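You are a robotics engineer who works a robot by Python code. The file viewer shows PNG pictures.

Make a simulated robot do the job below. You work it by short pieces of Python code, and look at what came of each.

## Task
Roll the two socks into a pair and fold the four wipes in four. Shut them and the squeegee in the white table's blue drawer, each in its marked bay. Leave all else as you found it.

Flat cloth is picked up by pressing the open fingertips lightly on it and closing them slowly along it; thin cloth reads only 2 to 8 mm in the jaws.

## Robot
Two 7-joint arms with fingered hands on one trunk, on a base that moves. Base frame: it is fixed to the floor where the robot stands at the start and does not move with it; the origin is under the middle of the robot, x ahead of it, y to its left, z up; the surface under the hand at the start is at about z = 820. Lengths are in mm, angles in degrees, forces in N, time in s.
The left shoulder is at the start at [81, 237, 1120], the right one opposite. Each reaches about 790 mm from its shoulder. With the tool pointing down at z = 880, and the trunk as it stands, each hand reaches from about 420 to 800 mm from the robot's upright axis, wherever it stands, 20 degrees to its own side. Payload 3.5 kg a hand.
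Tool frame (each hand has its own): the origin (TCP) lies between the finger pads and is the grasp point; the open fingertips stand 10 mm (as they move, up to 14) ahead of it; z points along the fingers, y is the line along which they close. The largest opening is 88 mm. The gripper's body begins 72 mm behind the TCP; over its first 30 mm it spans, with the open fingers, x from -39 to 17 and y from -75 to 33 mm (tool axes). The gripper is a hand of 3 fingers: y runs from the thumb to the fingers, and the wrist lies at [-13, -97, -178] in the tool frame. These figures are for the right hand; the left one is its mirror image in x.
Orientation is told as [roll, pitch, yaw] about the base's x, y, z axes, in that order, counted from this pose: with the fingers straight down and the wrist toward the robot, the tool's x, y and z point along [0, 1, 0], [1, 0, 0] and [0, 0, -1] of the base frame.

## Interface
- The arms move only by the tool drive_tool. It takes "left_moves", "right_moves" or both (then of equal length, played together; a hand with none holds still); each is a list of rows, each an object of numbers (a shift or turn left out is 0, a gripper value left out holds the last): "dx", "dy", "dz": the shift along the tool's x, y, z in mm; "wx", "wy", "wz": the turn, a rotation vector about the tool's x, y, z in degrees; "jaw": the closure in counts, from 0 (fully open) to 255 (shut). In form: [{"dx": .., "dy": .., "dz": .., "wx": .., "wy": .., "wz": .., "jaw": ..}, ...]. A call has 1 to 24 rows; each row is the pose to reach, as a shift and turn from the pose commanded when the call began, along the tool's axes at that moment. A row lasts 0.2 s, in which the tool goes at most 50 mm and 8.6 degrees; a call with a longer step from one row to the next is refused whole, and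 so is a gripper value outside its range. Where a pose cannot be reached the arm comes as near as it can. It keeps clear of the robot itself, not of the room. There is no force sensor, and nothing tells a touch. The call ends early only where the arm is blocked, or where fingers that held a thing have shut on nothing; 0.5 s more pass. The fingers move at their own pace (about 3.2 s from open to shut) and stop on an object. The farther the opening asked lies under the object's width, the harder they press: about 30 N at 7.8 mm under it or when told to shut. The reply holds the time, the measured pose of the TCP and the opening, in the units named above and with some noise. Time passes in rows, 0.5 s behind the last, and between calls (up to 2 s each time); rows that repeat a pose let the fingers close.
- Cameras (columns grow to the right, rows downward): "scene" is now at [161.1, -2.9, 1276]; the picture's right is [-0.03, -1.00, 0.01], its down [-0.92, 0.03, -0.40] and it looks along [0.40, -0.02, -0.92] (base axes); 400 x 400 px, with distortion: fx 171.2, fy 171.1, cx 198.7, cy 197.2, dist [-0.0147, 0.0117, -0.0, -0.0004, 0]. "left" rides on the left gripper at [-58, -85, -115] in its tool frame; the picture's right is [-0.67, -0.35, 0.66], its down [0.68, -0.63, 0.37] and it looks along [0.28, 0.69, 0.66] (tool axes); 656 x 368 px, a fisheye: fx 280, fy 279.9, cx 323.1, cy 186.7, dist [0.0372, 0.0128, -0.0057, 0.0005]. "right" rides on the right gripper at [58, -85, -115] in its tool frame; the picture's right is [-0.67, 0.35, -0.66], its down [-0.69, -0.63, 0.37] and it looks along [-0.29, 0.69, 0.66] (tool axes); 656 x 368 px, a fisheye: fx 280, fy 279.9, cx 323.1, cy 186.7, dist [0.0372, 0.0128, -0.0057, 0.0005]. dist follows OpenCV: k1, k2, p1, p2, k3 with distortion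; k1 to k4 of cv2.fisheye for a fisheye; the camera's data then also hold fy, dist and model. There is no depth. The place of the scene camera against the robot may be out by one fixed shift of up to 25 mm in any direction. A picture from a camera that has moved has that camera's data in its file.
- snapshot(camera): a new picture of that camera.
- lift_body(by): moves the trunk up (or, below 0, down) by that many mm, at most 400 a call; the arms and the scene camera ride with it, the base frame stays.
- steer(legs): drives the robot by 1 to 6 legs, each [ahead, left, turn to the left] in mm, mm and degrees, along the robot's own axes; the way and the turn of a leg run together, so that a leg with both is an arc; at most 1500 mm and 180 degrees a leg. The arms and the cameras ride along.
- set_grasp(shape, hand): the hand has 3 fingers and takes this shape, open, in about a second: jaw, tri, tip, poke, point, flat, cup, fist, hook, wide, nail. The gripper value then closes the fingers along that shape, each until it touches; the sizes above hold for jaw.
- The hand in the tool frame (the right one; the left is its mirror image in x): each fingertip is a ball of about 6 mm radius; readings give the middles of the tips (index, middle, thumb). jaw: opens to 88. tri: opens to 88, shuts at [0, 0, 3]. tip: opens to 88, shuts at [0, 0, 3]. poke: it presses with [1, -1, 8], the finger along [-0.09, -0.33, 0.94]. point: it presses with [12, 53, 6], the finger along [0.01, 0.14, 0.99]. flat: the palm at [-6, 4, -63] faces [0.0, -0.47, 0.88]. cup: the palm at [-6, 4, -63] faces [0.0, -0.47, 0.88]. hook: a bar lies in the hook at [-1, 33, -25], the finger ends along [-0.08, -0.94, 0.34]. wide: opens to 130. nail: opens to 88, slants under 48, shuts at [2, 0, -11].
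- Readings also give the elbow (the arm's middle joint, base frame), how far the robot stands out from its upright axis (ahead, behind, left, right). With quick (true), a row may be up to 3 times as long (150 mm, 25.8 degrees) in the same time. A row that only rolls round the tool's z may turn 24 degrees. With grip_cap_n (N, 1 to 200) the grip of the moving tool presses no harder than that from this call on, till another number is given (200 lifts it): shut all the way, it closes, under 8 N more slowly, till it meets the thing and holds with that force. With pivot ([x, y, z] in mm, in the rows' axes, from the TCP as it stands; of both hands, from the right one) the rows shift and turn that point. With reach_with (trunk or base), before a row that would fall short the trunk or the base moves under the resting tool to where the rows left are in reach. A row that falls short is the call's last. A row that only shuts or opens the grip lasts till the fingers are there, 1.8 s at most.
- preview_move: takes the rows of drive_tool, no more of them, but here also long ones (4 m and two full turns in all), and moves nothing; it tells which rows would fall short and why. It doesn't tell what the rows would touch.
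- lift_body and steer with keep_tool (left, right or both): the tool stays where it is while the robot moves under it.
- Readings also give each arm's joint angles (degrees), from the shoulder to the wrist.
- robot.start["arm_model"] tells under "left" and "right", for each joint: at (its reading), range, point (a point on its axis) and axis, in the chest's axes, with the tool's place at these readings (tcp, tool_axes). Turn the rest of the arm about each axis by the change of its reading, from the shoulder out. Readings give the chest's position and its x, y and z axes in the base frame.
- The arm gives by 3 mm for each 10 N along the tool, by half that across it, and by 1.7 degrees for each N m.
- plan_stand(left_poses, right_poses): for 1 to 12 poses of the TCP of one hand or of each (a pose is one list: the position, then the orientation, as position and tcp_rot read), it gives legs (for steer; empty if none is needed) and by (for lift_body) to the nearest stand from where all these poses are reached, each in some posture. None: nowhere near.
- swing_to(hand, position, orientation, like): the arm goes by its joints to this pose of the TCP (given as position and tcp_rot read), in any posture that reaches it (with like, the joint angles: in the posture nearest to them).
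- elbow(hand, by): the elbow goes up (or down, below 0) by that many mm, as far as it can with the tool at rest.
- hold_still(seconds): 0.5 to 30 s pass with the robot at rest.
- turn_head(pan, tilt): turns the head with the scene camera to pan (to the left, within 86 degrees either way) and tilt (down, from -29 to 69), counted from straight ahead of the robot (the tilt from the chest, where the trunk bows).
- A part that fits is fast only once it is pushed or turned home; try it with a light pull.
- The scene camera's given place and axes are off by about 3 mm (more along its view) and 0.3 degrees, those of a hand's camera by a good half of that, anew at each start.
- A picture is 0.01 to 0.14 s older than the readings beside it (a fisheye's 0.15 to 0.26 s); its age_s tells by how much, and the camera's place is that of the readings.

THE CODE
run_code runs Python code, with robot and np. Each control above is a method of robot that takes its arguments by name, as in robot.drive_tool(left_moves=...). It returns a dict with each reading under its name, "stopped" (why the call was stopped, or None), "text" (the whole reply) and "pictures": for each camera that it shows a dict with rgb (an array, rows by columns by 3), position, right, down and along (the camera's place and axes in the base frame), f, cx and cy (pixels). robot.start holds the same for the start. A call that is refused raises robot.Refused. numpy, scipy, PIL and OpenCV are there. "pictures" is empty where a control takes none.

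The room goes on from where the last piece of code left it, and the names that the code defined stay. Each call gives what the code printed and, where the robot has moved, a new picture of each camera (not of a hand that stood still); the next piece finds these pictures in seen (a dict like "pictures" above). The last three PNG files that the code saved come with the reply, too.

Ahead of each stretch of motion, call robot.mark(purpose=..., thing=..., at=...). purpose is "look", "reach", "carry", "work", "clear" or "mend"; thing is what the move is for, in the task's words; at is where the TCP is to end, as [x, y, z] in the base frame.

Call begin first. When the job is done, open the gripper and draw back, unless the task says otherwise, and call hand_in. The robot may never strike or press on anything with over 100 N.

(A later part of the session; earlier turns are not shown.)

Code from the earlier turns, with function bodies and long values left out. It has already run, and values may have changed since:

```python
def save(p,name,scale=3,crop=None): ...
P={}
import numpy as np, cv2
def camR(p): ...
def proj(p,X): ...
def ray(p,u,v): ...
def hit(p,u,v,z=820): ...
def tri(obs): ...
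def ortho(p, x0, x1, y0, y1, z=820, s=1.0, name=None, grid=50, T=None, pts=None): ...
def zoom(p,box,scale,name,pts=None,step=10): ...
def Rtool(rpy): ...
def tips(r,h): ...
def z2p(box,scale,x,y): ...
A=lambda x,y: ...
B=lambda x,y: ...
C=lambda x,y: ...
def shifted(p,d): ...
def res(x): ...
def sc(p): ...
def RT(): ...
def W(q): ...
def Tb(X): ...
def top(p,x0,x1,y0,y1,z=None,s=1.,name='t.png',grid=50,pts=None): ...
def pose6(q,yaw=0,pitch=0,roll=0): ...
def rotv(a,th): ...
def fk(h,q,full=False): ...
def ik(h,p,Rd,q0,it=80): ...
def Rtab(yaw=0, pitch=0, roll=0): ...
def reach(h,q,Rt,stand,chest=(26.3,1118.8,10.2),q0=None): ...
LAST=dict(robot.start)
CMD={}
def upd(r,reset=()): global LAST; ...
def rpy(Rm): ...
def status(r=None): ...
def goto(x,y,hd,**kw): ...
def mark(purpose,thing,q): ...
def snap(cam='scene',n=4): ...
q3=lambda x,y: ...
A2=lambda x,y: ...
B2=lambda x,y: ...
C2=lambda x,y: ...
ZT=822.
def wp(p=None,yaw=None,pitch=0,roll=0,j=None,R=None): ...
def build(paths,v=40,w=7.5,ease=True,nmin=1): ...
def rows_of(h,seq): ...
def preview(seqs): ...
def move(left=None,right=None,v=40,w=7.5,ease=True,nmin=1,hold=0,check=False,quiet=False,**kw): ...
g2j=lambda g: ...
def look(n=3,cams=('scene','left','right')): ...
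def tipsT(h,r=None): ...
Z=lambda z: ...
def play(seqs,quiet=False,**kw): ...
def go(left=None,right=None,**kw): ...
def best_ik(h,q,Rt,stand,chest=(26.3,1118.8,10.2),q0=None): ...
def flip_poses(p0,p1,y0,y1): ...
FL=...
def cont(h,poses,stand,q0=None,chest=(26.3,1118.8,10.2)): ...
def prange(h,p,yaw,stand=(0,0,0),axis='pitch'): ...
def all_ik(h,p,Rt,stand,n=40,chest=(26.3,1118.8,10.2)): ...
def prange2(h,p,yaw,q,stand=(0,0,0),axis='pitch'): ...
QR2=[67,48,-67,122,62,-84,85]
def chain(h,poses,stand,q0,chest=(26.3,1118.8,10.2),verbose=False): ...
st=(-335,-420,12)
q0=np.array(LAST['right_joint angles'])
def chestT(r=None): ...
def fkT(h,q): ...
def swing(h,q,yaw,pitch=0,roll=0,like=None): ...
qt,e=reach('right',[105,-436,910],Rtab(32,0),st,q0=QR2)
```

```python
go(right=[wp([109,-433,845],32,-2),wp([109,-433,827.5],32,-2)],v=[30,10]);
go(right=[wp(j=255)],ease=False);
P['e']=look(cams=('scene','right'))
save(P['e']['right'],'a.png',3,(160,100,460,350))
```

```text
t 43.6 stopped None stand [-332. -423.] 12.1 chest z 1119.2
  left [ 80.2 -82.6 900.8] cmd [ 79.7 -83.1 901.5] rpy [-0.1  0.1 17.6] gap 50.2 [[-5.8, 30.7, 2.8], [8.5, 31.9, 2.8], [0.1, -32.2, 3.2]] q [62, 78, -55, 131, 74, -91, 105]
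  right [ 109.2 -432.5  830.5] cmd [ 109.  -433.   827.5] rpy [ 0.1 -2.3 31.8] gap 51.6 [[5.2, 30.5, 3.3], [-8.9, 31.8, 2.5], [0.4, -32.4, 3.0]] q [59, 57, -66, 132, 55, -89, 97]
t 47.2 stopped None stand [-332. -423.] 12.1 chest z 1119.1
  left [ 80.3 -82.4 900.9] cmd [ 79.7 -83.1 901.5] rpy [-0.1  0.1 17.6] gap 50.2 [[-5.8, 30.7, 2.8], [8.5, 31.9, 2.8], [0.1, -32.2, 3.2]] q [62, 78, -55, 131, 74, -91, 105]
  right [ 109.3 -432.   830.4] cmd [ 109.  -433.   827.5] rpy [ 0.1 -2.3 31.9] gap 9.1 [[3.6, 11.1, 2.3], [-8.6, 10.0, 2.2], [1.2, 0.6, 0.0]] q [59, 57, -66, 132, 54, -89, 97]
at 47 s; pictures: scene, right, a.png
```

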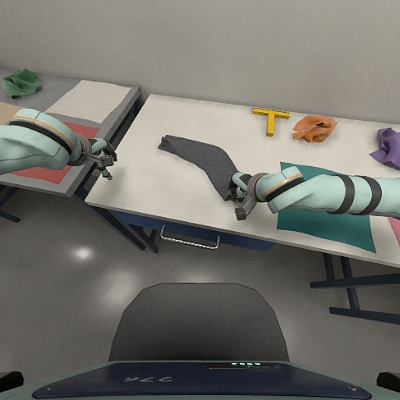

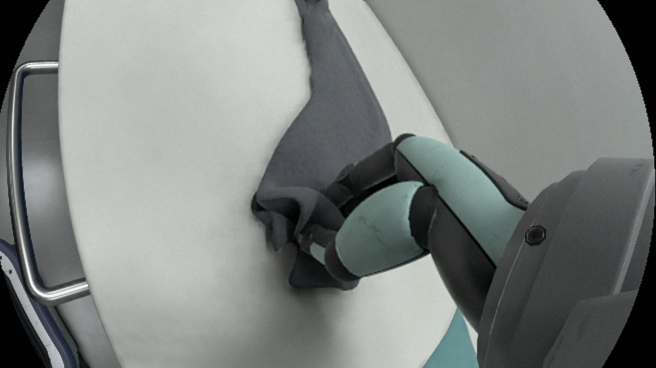

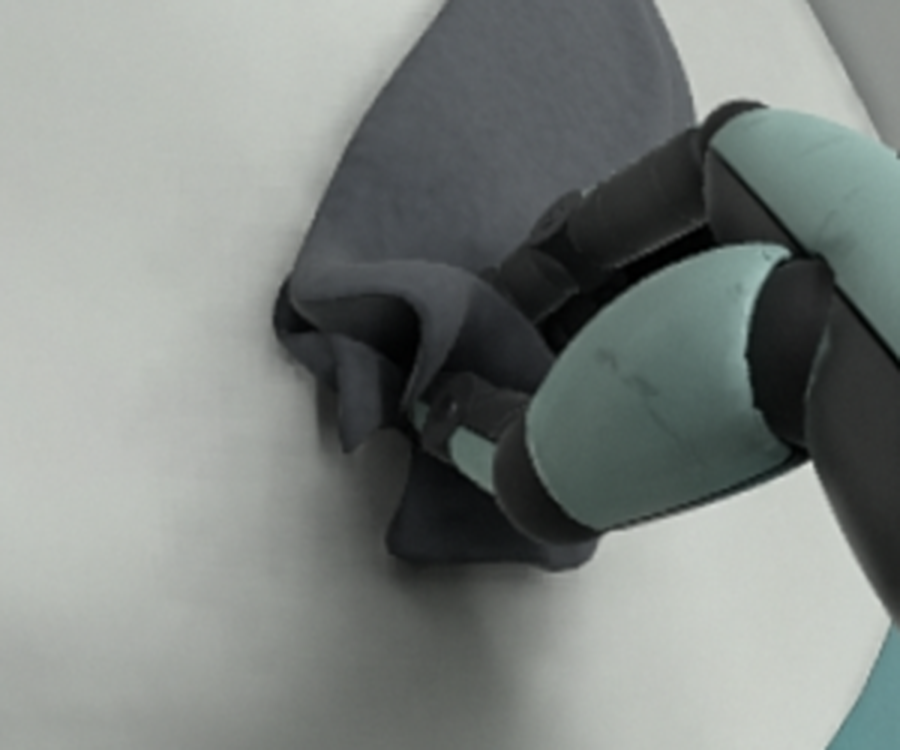

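```python
def dirv(y): return np.array([np.cos(np.radians(y)),np.sin(np.radians(y)),0])
g=np.array([109,-433,0.]); d=dirv(32)
mark('work','roll the socks',g+d*80+Z(845))
go(right=[wp(g+d*8+Z(855),32,5),wp(g+d*40+Z(876),32,25)],v=15);
P['e']=look(cams=('scene','right','left'))
save(P['e']['right'],'a.png',3,(160,60,460,350))
save(P['e']['scene'],'b.png',8,(140,110,300,230))
```

```text
t 49.0 stopped None stand [-332. -423.] 12.1 chest z 1119.0
  left [ 80.6 -82.3 900.9] cmd [ 79.7 -83.1 901.5] rpy [-0.1  0.2 17.6] gap 50.2 [[-5.8, 30.7, 2.8], [8.5, 31.9, 2.8], [0.1, -32.2, 3.2]] q [62, 78, -55, 131, 74, -91, 105]
  right [ 142.7 -411.8  876.1] cmd [ 142.9 -411.8  876. ] rpy [-0.2 24.9 32. ] gap 5.5 [[4.4, 10.7, 3.0], [-10.1, 4.3, 0.0], [2.8, 1.2, -1.0]] q [80, 49, -67, 108, 103, -100, 85]
at 49 s; pictures: scene, right, a.png, b.png
```

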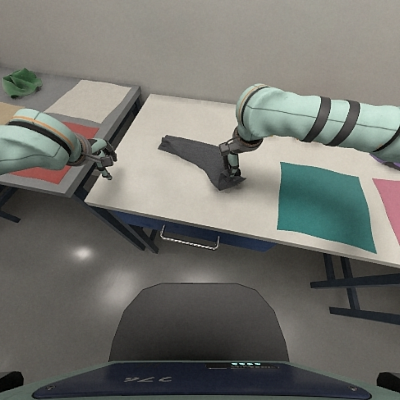

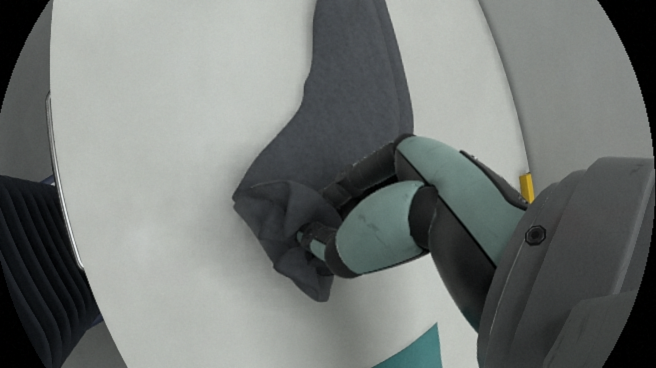

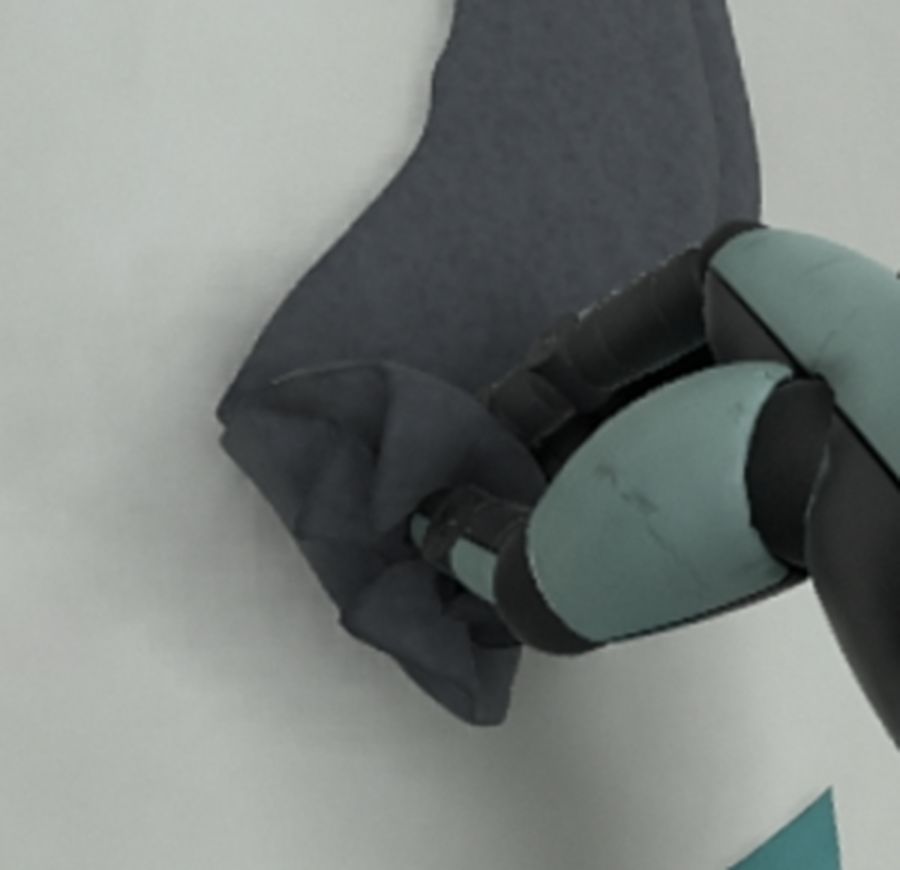

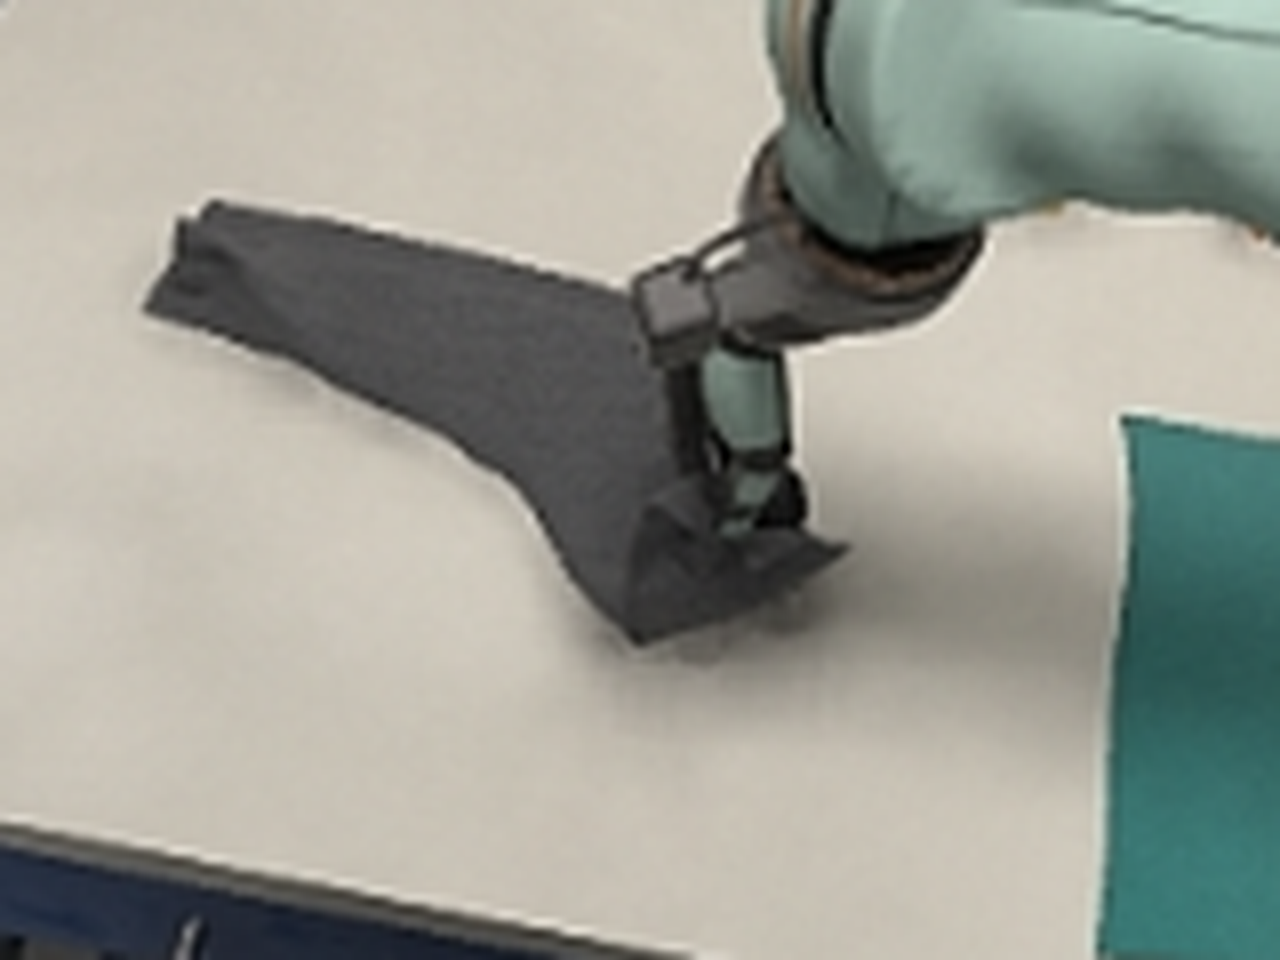

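```python
go(right=[wp(g+d*75+Z(866),32,38),wp(g+d*92+Z(845),32,45)],v=15);
P['e']=look(cams=('scene','right','left'))
save(P['e']['right'],'a.png',3,(160,60,460,350))
save(P['e']['scene'],'b.png',8,(140,110,300,230))
```

```text
t 50.7 stopped None stand [-332. -423.] 12.1 chest z 1119.0
  left [ 80.6 -81.9 900.7] cmd [ 79.7 -83.1 901.5] rpy [-0.1  0.2 17.6] gap 50.2 [[-5.8, 30.7, 2.8], [8.5, 31.9, 2.8], [0.1, -32.2, 3.2]] q [62, 78, -55, 131, 74, -91, 106]
  right [ 187.1 -383.6  844.9] cmd [ 187.  -384.2  845. ] rpy [-0.1 45.2 31.9] gap 4.6 [[4.8, 10.7, 3.0], [-9.8, 2.4, -0.3], [3.0, 0.6, -1.3]] q [86, 31, -72, 67, 122, -111, 70]
at 53 s; pictures: scene, right, a.png, b.png
```

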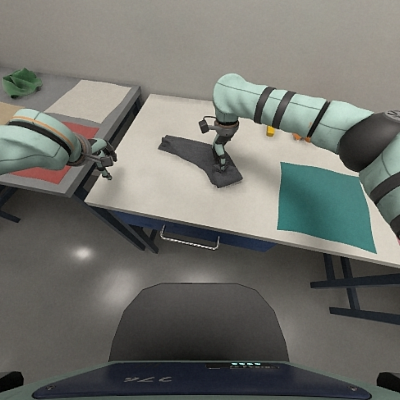

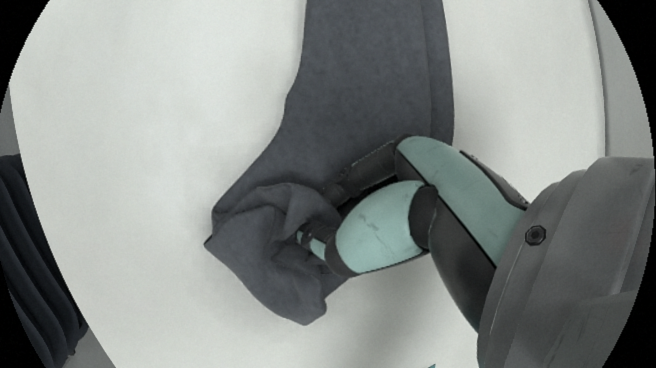

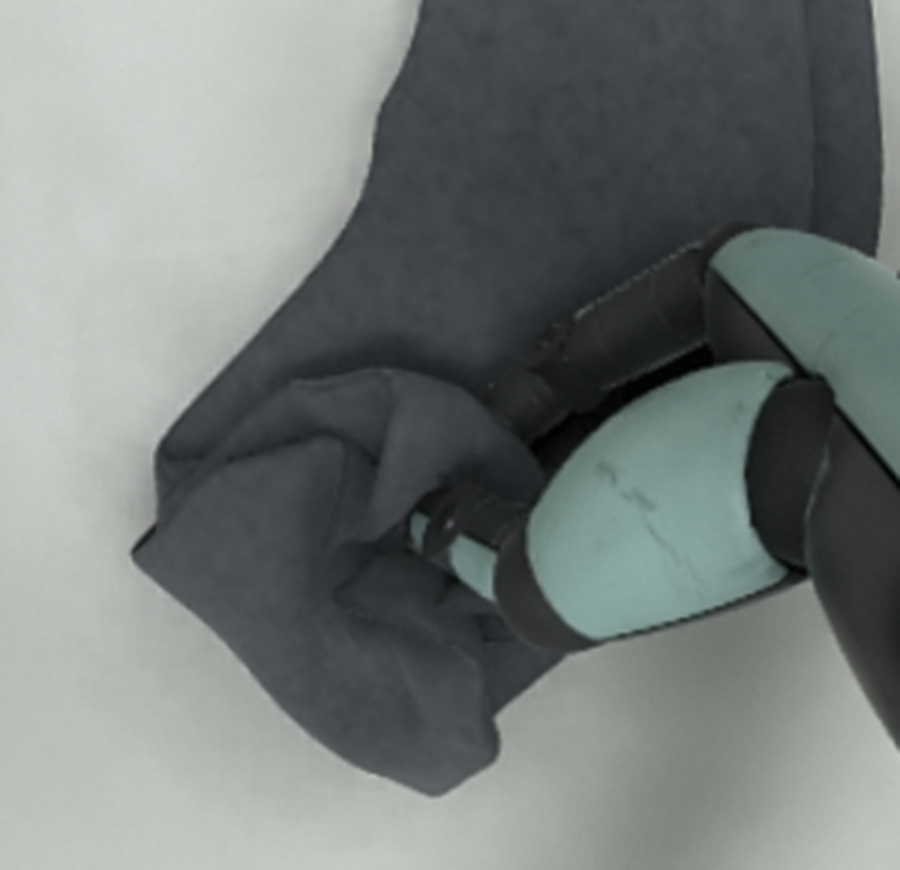

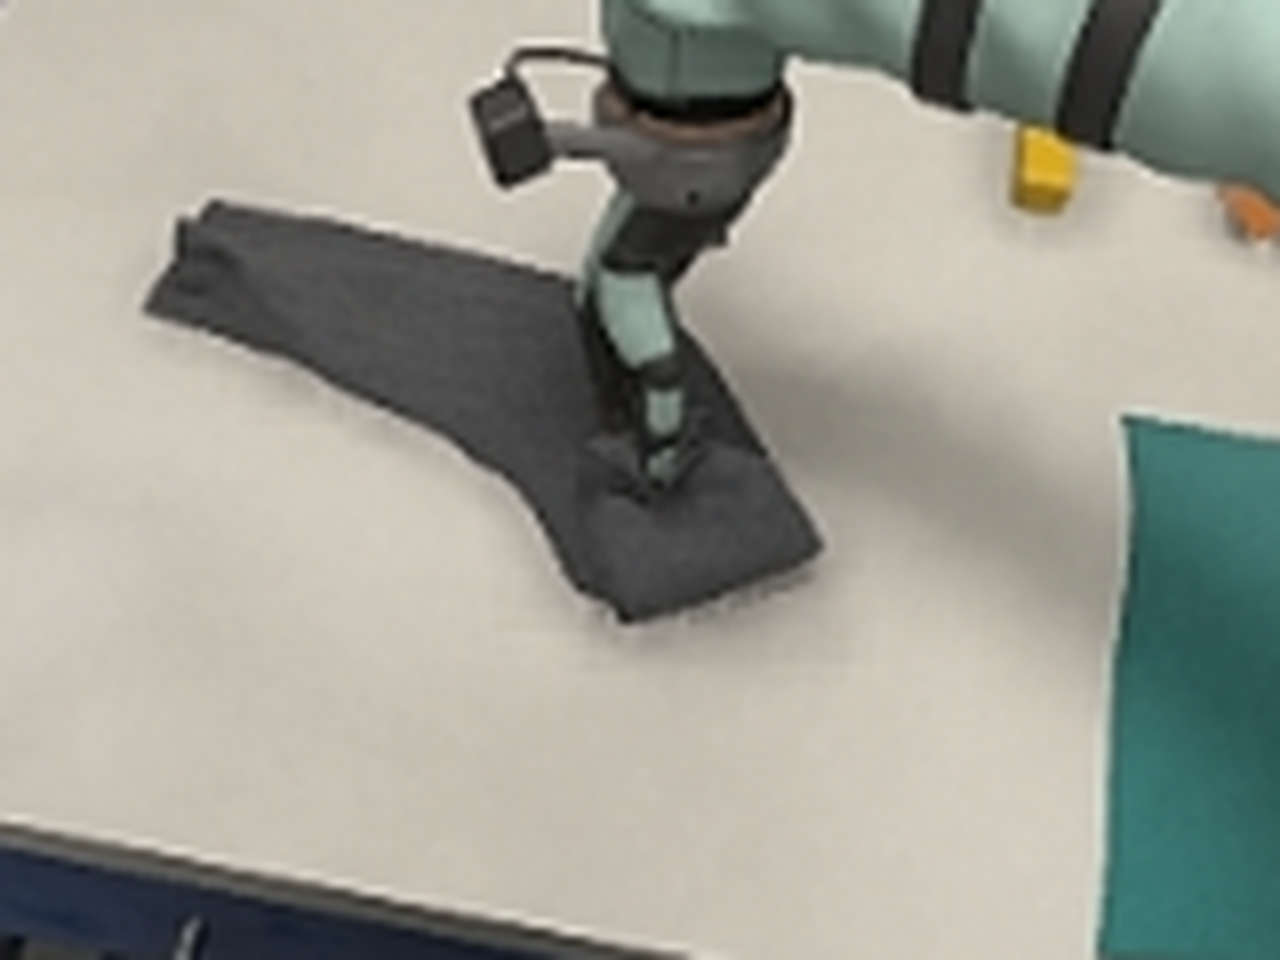

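```python
go(right=[wp(g+d*92+Z(851),32,45,j=g2j(30))],ease=False,hold=1,quiet=True);
go(right=[wp(g+d*118+Z(860),32,40,j=g2j(36)),wp(g+d*120+Z(890),32,25,j=g2j(45)),wp(g+d*70+Z(905),32,0,j=g2j(60))],v=25);
P['e']=look(cams=('scene','right','left'))
save(P['e']['right'],'a.png',3,(140,60,460,368))
top(P['e']['scene'],0,400,-550,-80,s=2,name='b.png',grid=50);
```

```text
t 57.9 stopped None stand [-332. -423.] 12.1 chest z 1119.0
  left [ 80.8 -82.3 900.7] cmd [ 79.7 -83.1 901.5] rpy [-0.1  0.2 17.6] gap 50.2 [[-5.8, 30.7, 2.8], [8.5, 31.9, 2.8], [0.1, -32.2, 3.2]] q [62, 78, -55, 131, 74, -91, 105]
  right [ 168.1 -395.4  904.6] cmd [ 168.4 -395.9  905. ] rpy [ 0.1  0.  31.9] gap 61.2 [[5.0, 35.5, 2.6], [-9.3, 36.6, 2.8], [0.7, -35.6, 3.5]] q [76, 54, -64, 121, 74, -89, 91]
at 58 s; pictures: scene, right, a.png, b.png
```

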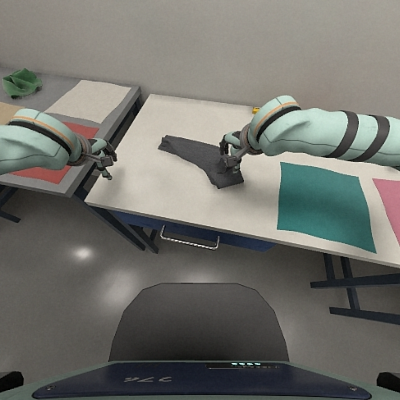

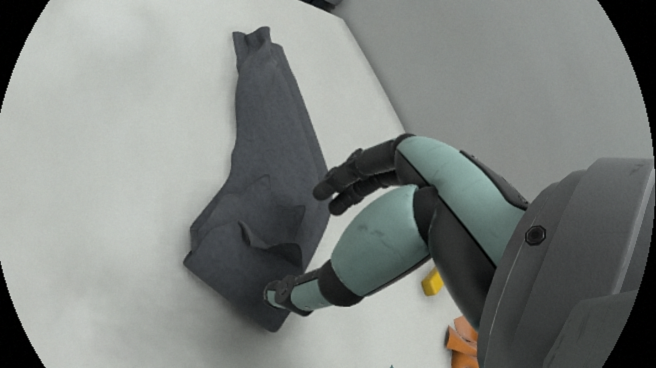

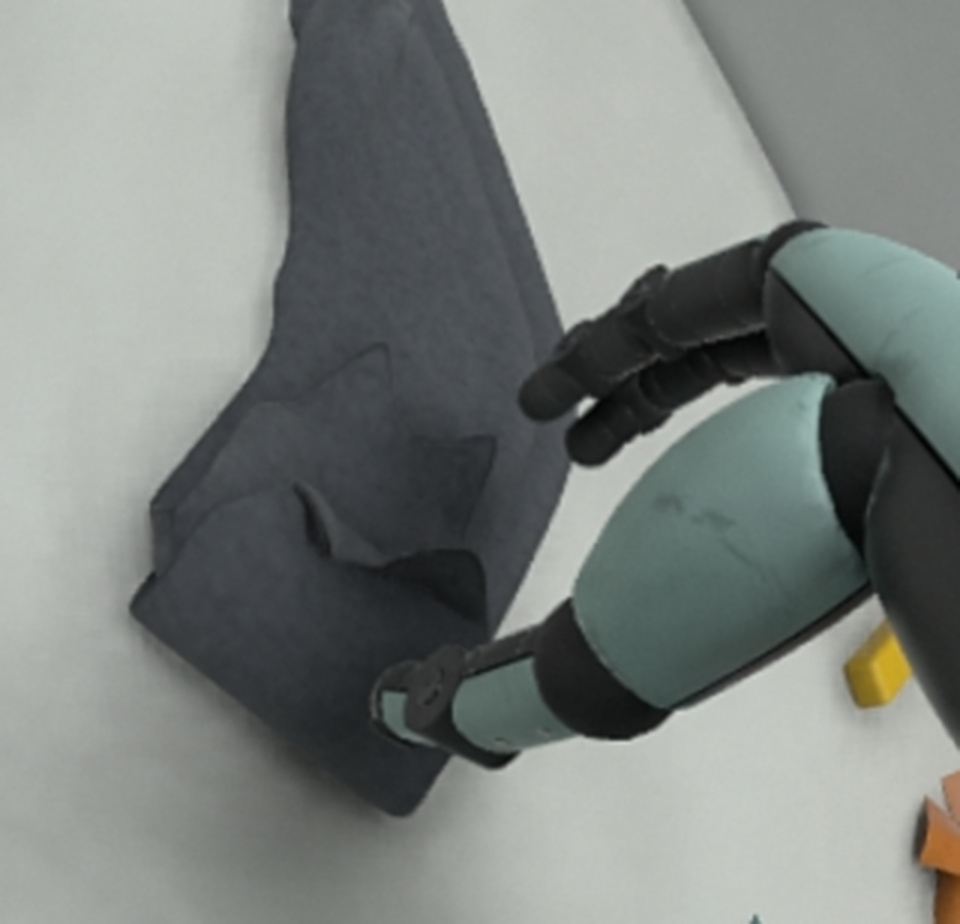

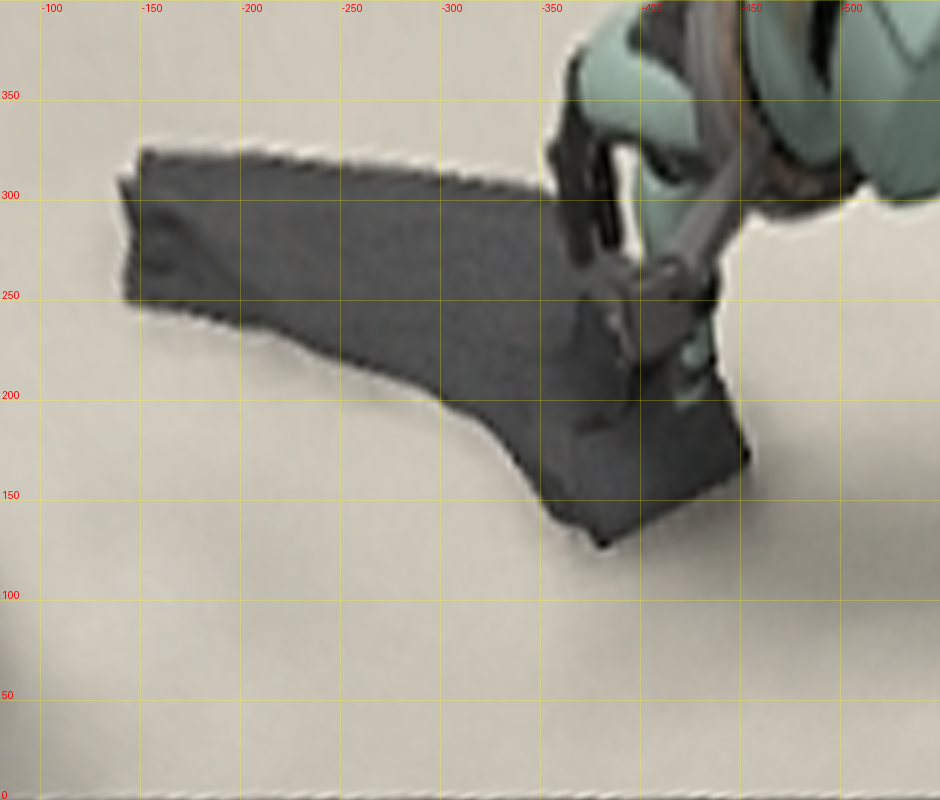

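```python
def triT(*obs):
    X,e=tri([(sc(p),u,v) for p,u,v in obs]); return np.round(Tb(X),1),[x.tolist() for x in e]
def opx(x1,y1,s,cx,cy,z=None): return np.array([x1-cy/s,y1-cx/s,ZT if z is None else z])
def o2uv(p,q): return proj(sc(p),W(q))
S=P['e']['scene']; Rc_=P['e']['right']
print(triT((S,*o2uv(S,opx(400,-80,2,601,549))),(Rc_,*z2p((140,60),3,131,606))))
print(triT((S,*o2uv(S,opx(400,-80,2,751,457))),(Rc_,*z2p((140,60),3,402,814))))
top(Rc_,90,340,-480,-250,z=828,s=4,name='a.png',grid=20,pts=tipsT('right'));
```

```text
(array([ 120.4, -380. ,  830. ]), [[-0.2, -0.1], [0.1, 0.8]])
(array([ 165.5, -453.3,  828.2]), [[-0.4, 0.3], [1.7, 0.9]])
at 58 s; pictures: a.png
```

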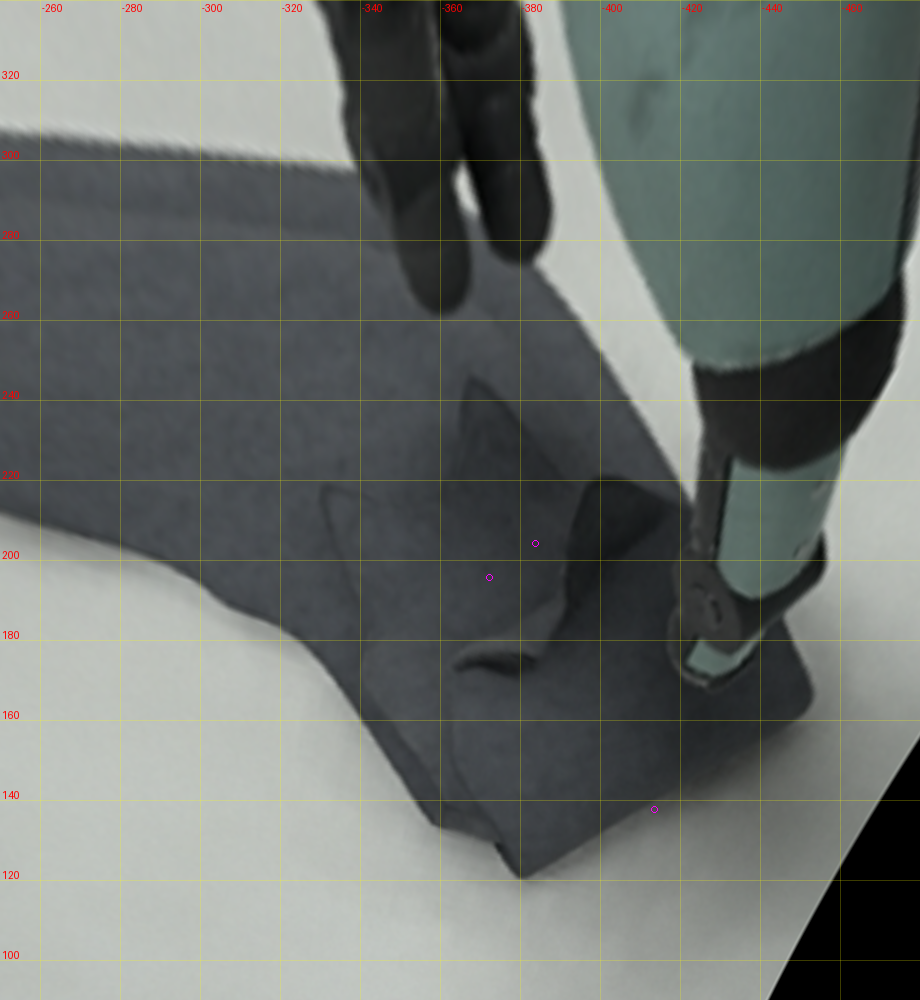

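```python
c=np.array([142,-413,0.]); d=dirv(32); g=c+d*14
mark('work','roll the socks',g+Z(829))
go(right=[wp(g-d*2+Z(860),32,-8,j=g2j(33)),wp(g+Z(829.5),32,-8)],v=[25,12]);
P['e']=look(cams=('right',)); save(P['e']['right'],'b.png',3,(140,60,460,368))
go(right=[wp(g+Z(828.5),32,-8,j=255)],ease=False);
P['e']=look(cams=('scene','right'))
save(P['e']['right'],'a.png',3,(140,60,460,368))
```

```text
t 60.1 stopped None stand [-332. -423.] 12.1 chest z 1119.2
  left [ 80.  -82.5 900.9] cmd [ 79.7 -83.1 901.5] rpy [-0.1  0.1 17.6] gap 50.2 [[-5.8, 30.7, 2.8], [8.5, 31.9, 2.8], [0.1, -32.2, 3.2]] q [62, 78, -55, 131, 74, -91, 105]
  right [ 153.8 -405.1  833. ] cmd [ 153.9 -405.6  829.5] rpy [-0.3 -8.5 31.9] gap 33.1 [[5.3, 21.2, 2.5], [-8.6, 21.4, 2.0], [-0.5, -22.8, 3.2]] q [61, 53, -67, 124, 47, -82, 94]
t 62.0 stopped None stand [-332. -423.] 12.1 chest z 1119.1
  left [ 80.1 -82.  900.8] cmd [ 79.7 -83.1 901.5] rpy [-0.1  0.1 17.6] gap 50.2 [[-5.8, 30.7, 2.8], [8.5, 31.9, 2.8], [0.1, -32.2, 3.2]] q [62, 78, -55, 131, 74, -91, 105]
  right [ 154.1 -404.2  833.6] cmd [ 153.9 -405.6  828.5] rpy [-0.3 -8.5 32. ] gap 10.1 [[5.9, 9.7, 2.2], [-10.3, 11.1, 2.0], [-0.4, -1.0, -1.0]] q [61, 53, -67, 124, 47, -82, 94]
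at 62 s; pictures: scene, right, b.png, a.png
```

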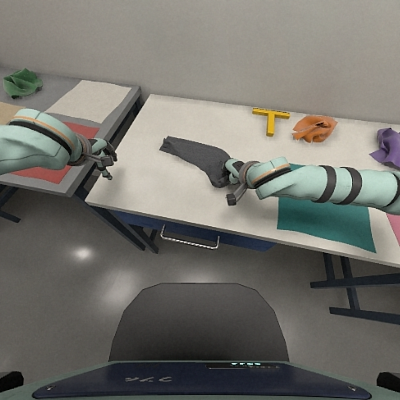

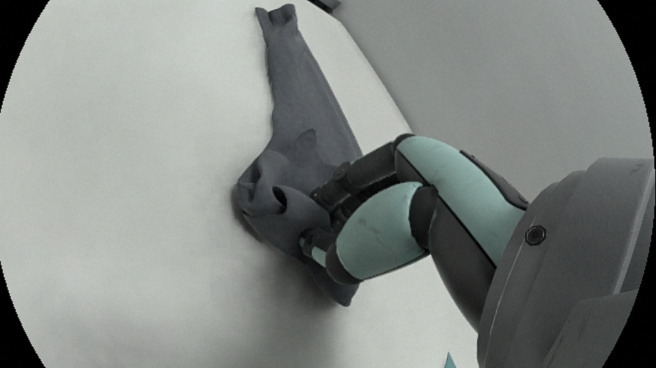

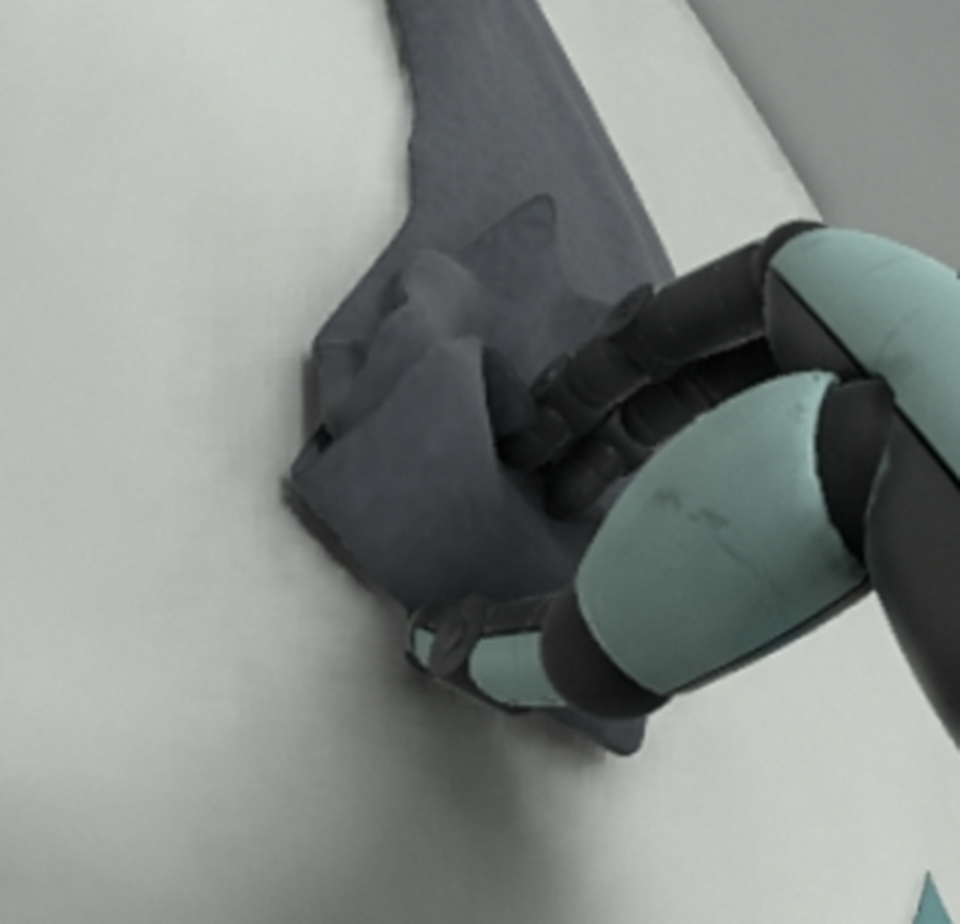

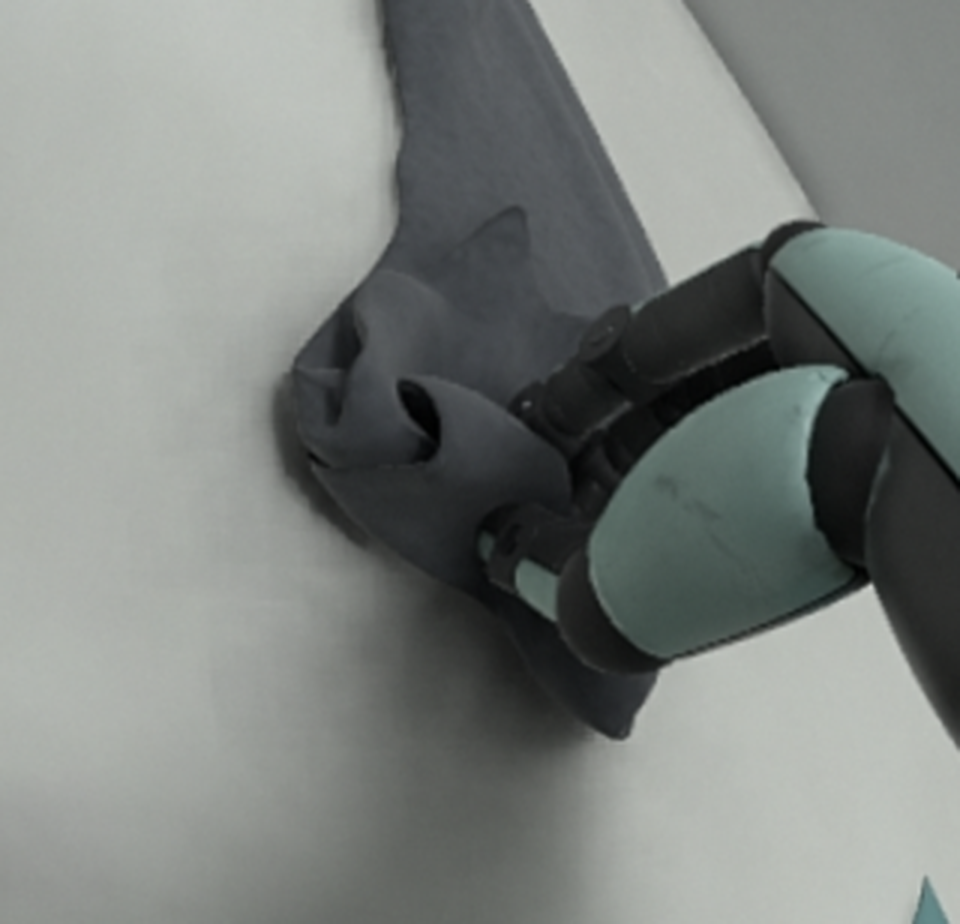

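```python
go(right=[wp(g+d*6+Z(855),32,2),wp(g+d*36+Z(874),36,24)],v=15);
P['e']=look(cams=('scene','right'))
save(P['e']['right'],'a.png',3,(140,60,460,368))
save(P['e']['scene'],'b.png',8,(140,110,300,230))
```

```text
t 63.8 stopped None stand [-332. -423.] 12.1 chest z 1119.0
  left [ 80.5 -82.2 900.9] cmd [ 79.7 -83.1 901.5] rpy [-0.1  0.2 17.6] gap 50.2 [[-5.8, 30.7, 2.8], [8.5, 31.9, 2.8], [0.1, -32.2, 3.2]] q [62, 78, -55, 131, 74, -91, 105]
  right [ 184.2 -385.7  873.8] cmd [ 184.4 -386.5  874. ] rpy [ 0.1 24.  35.9] gap 6.0 [[6.4, 8.9, 2.1], [-10.2, 7.7, 2.4], [-1.8, -1.7, 0.3]] q [83, 44, -69, 95, 102, -95, 73]
at 66 s; pictures: scene, right, a.png, b.png
```

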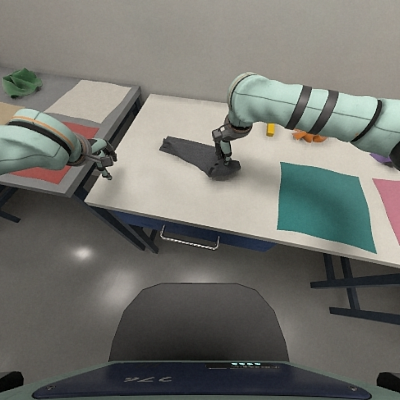

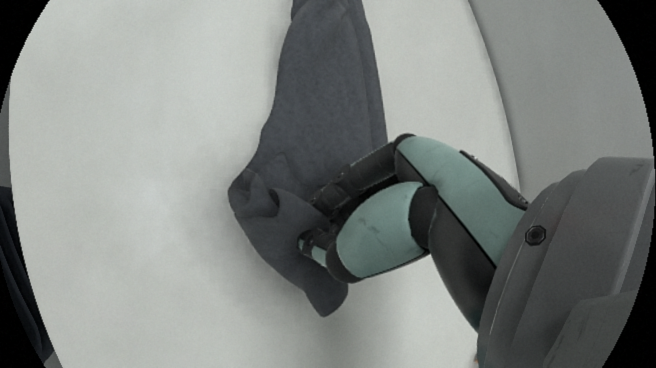

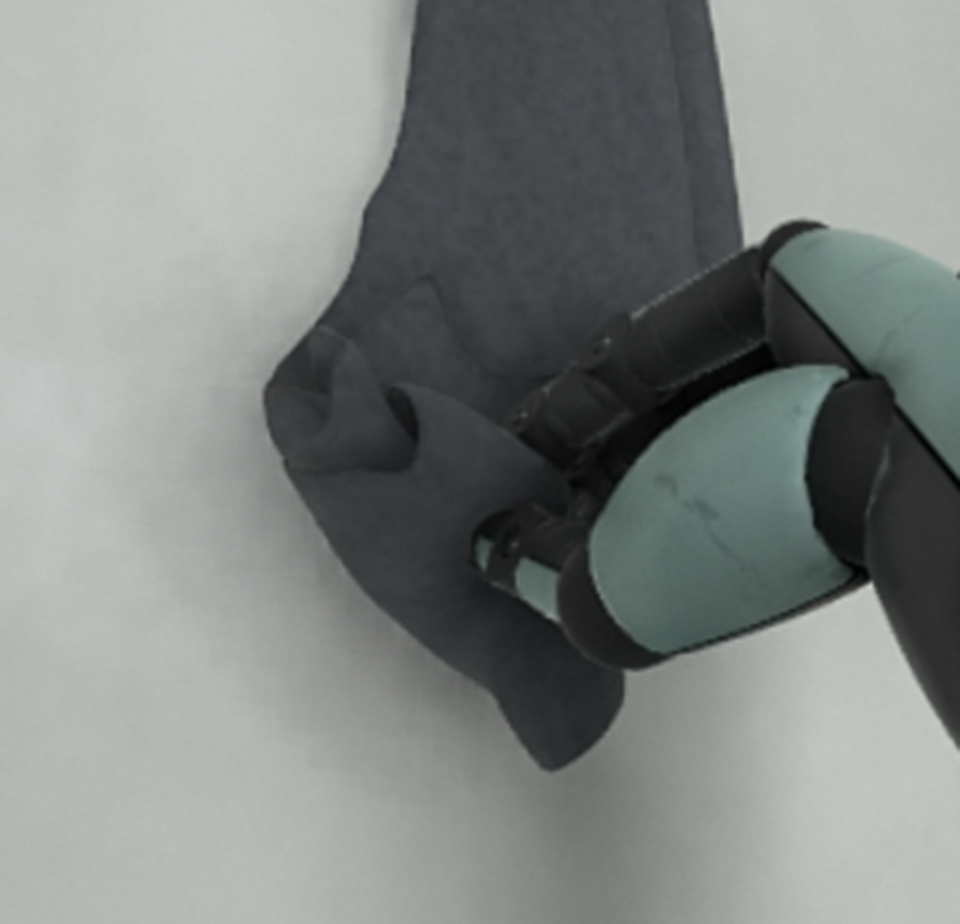

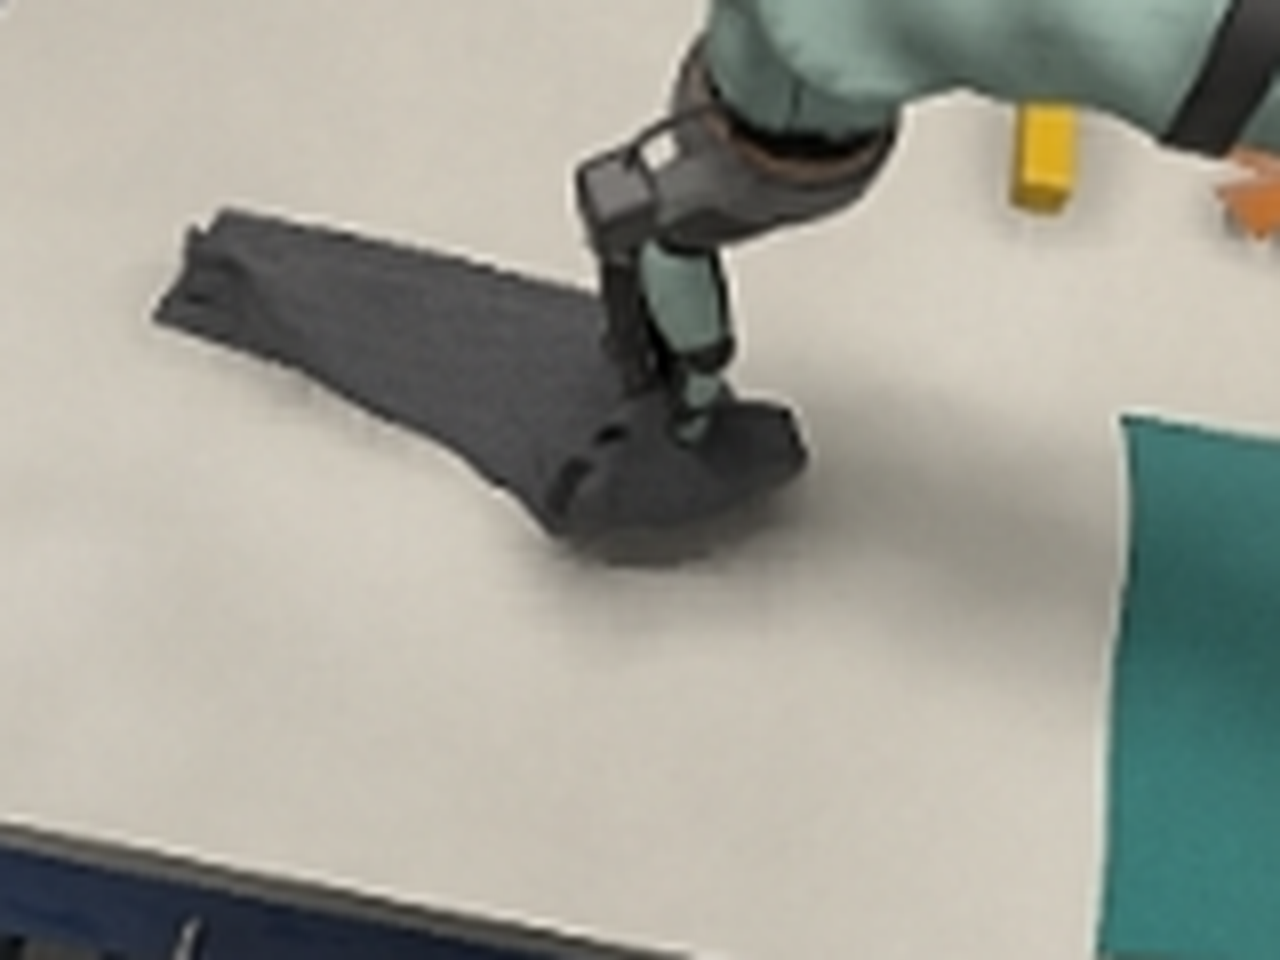

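```python
e_=np.array([220,-351,0.])
go(right=[wp([210,-363,868],42,37),wp(e_+Z(849),46,45)],v=15);
P['e']=look(cams=('scene','right'))
save(P['e']['right'],'a.png',3,(140,60,460,368))
save(P['e']['scene'],'b.png',8,(140,110,300,230))
```

```text
t 68.2 stopped None stand [-332. -423.] 12.1 chest z 1119.0
  left [ 80.6 -81.9 900.6] cmd [ 79.7 -83.1 901.5] rpy [-0.1  0.2 17.6] gap 50.2 [[-5.8, 30.7, 2.8], [8.5, 31.9, 2.8], [0.1, -32.2, 3.2]] q [62, 78, -55, 131, 74, -91, 106]
  right [ 220.2 -350.8  849.1] cmd [ 220. -351.  849.] rpy [ 0.2 44.9 46.2] gap 5.0 [[6.4, 8.9, 2.1], [-10.2, 7.7, 2.4], [-1.8, -1.7, 0.3]] q [90, 18, -71, 45, 120, -112, 47]
at 68 s; pictures: scene, right, a.png, b.png
```

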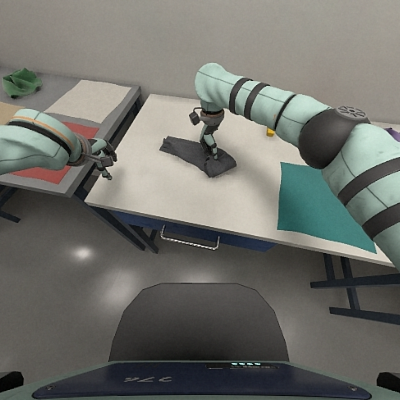

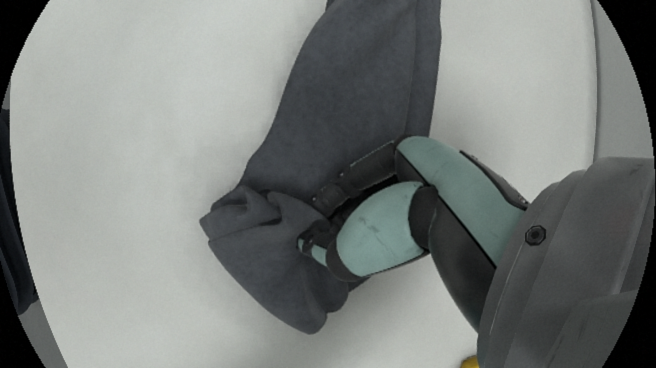

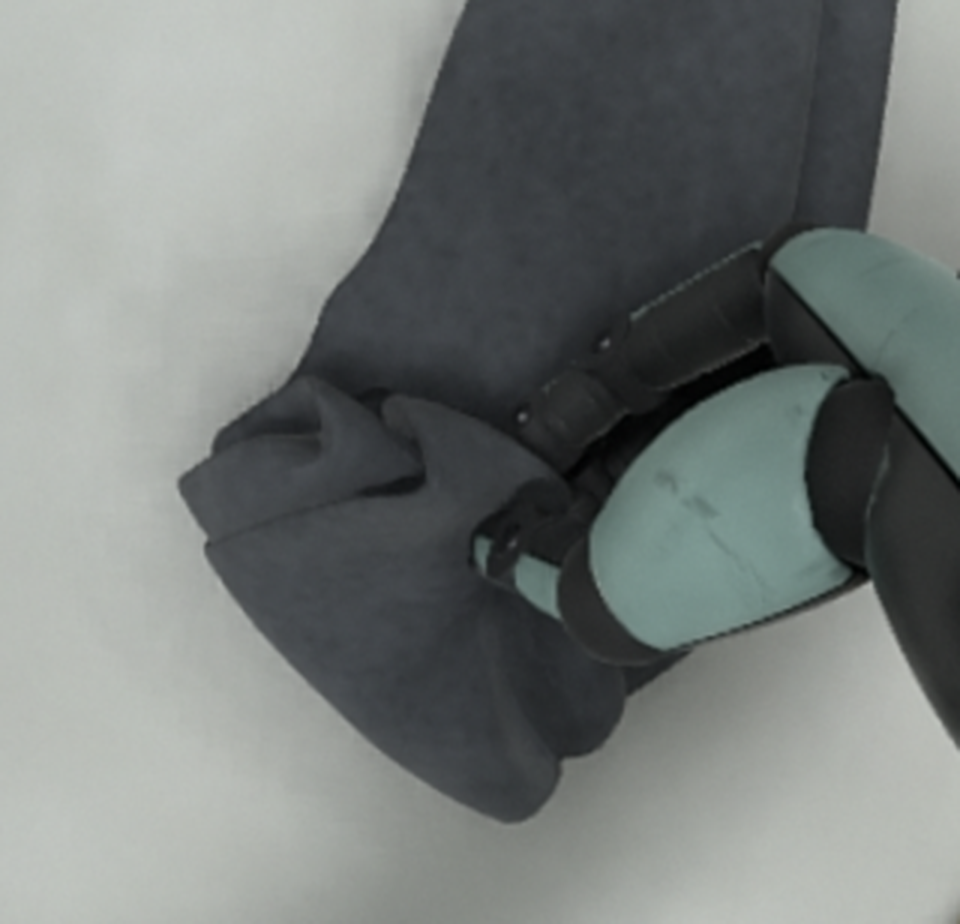

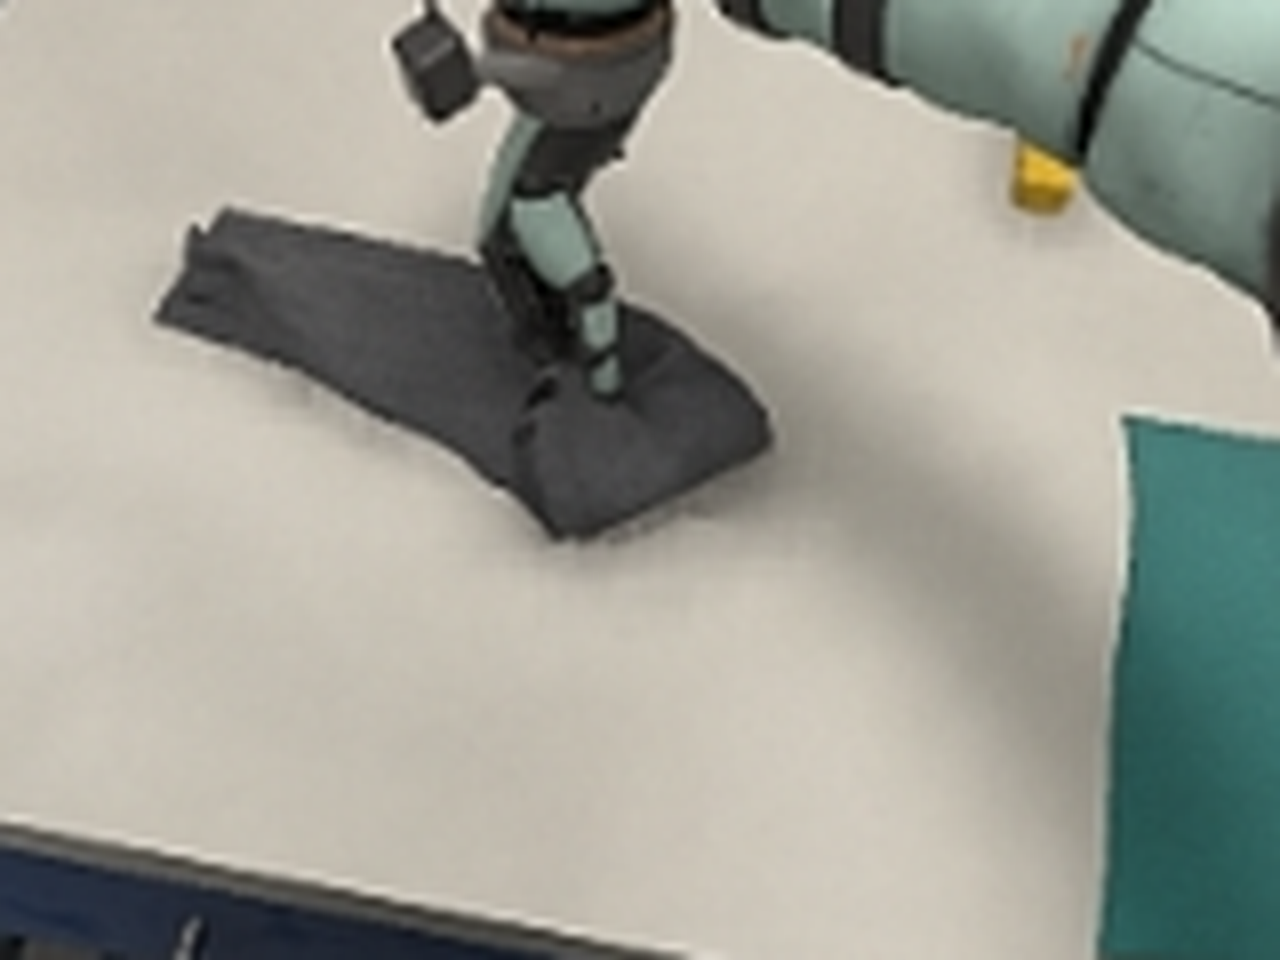

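```python
def release_fwd(e_,z,yaw,pitch,back=55,zup=905,yawend=None,gap=30,fw=24):
    d=dirv(yaw)
    go(right=[wp(e_+Z(z+5),yaw,pitch,j=g2j(gap))],ease=False,hold=1,quiet=True)
    go(right=[wp(e_+d*fw+Z(z+13),yaw,pitch-5,j=g2j(gap+6)),wp(e_+d*(fw+2)+Z(z+43),yaw,pitch-20,j=g2j(max(45,gap+10))),wp(e_-d*back+Z(zup),yaw if yawend is None else yawend,0,j=g2j(55))],v=25)
release_fwd(e_,849,46,45,back=20)
P['e']=look(cams=('scene','right'))
save(P['e']['right'],'a.png',3,(140,60,460,368))
top(P['e']['scene'],100,400,-480,-100,s=2.5,name='b.png',grid=20);
top(P['e']['right'],120,340,-460,-230,z=830,s=4,name='c.png',grid=20,pts=tipsT('right'));
```

```text
t 73.4 stopped None stand [-332. -423.] 12.1 chest z 1119.0
  left [ 80.9 -82.2 900.6] cmd [ 79.7 -83.1 901.5] rpy [-0.1  0.2 17.6] gap 50.2 [[-5.8, 30.7, 2.8], [8.5, 31.9, 2.8], [0.1, -32.2, 3.2]] q [62, 78, -55, 131, 74, -91, 105]
  right [ 206.  -365.7  905. ] cmd [ 206.1 -365.4  905. ] rpy [-0.1  0.  46.1] gap 56.4 [[5.2, 32.5, 4.4], [-8.9, 32.9, 3.7], [0.3, -33.1, 3.1]] q [76, 50, -62, 107, 78, -76, 63]
at 73 s; pictures: scene, right, a.png, b.png, c.png
```

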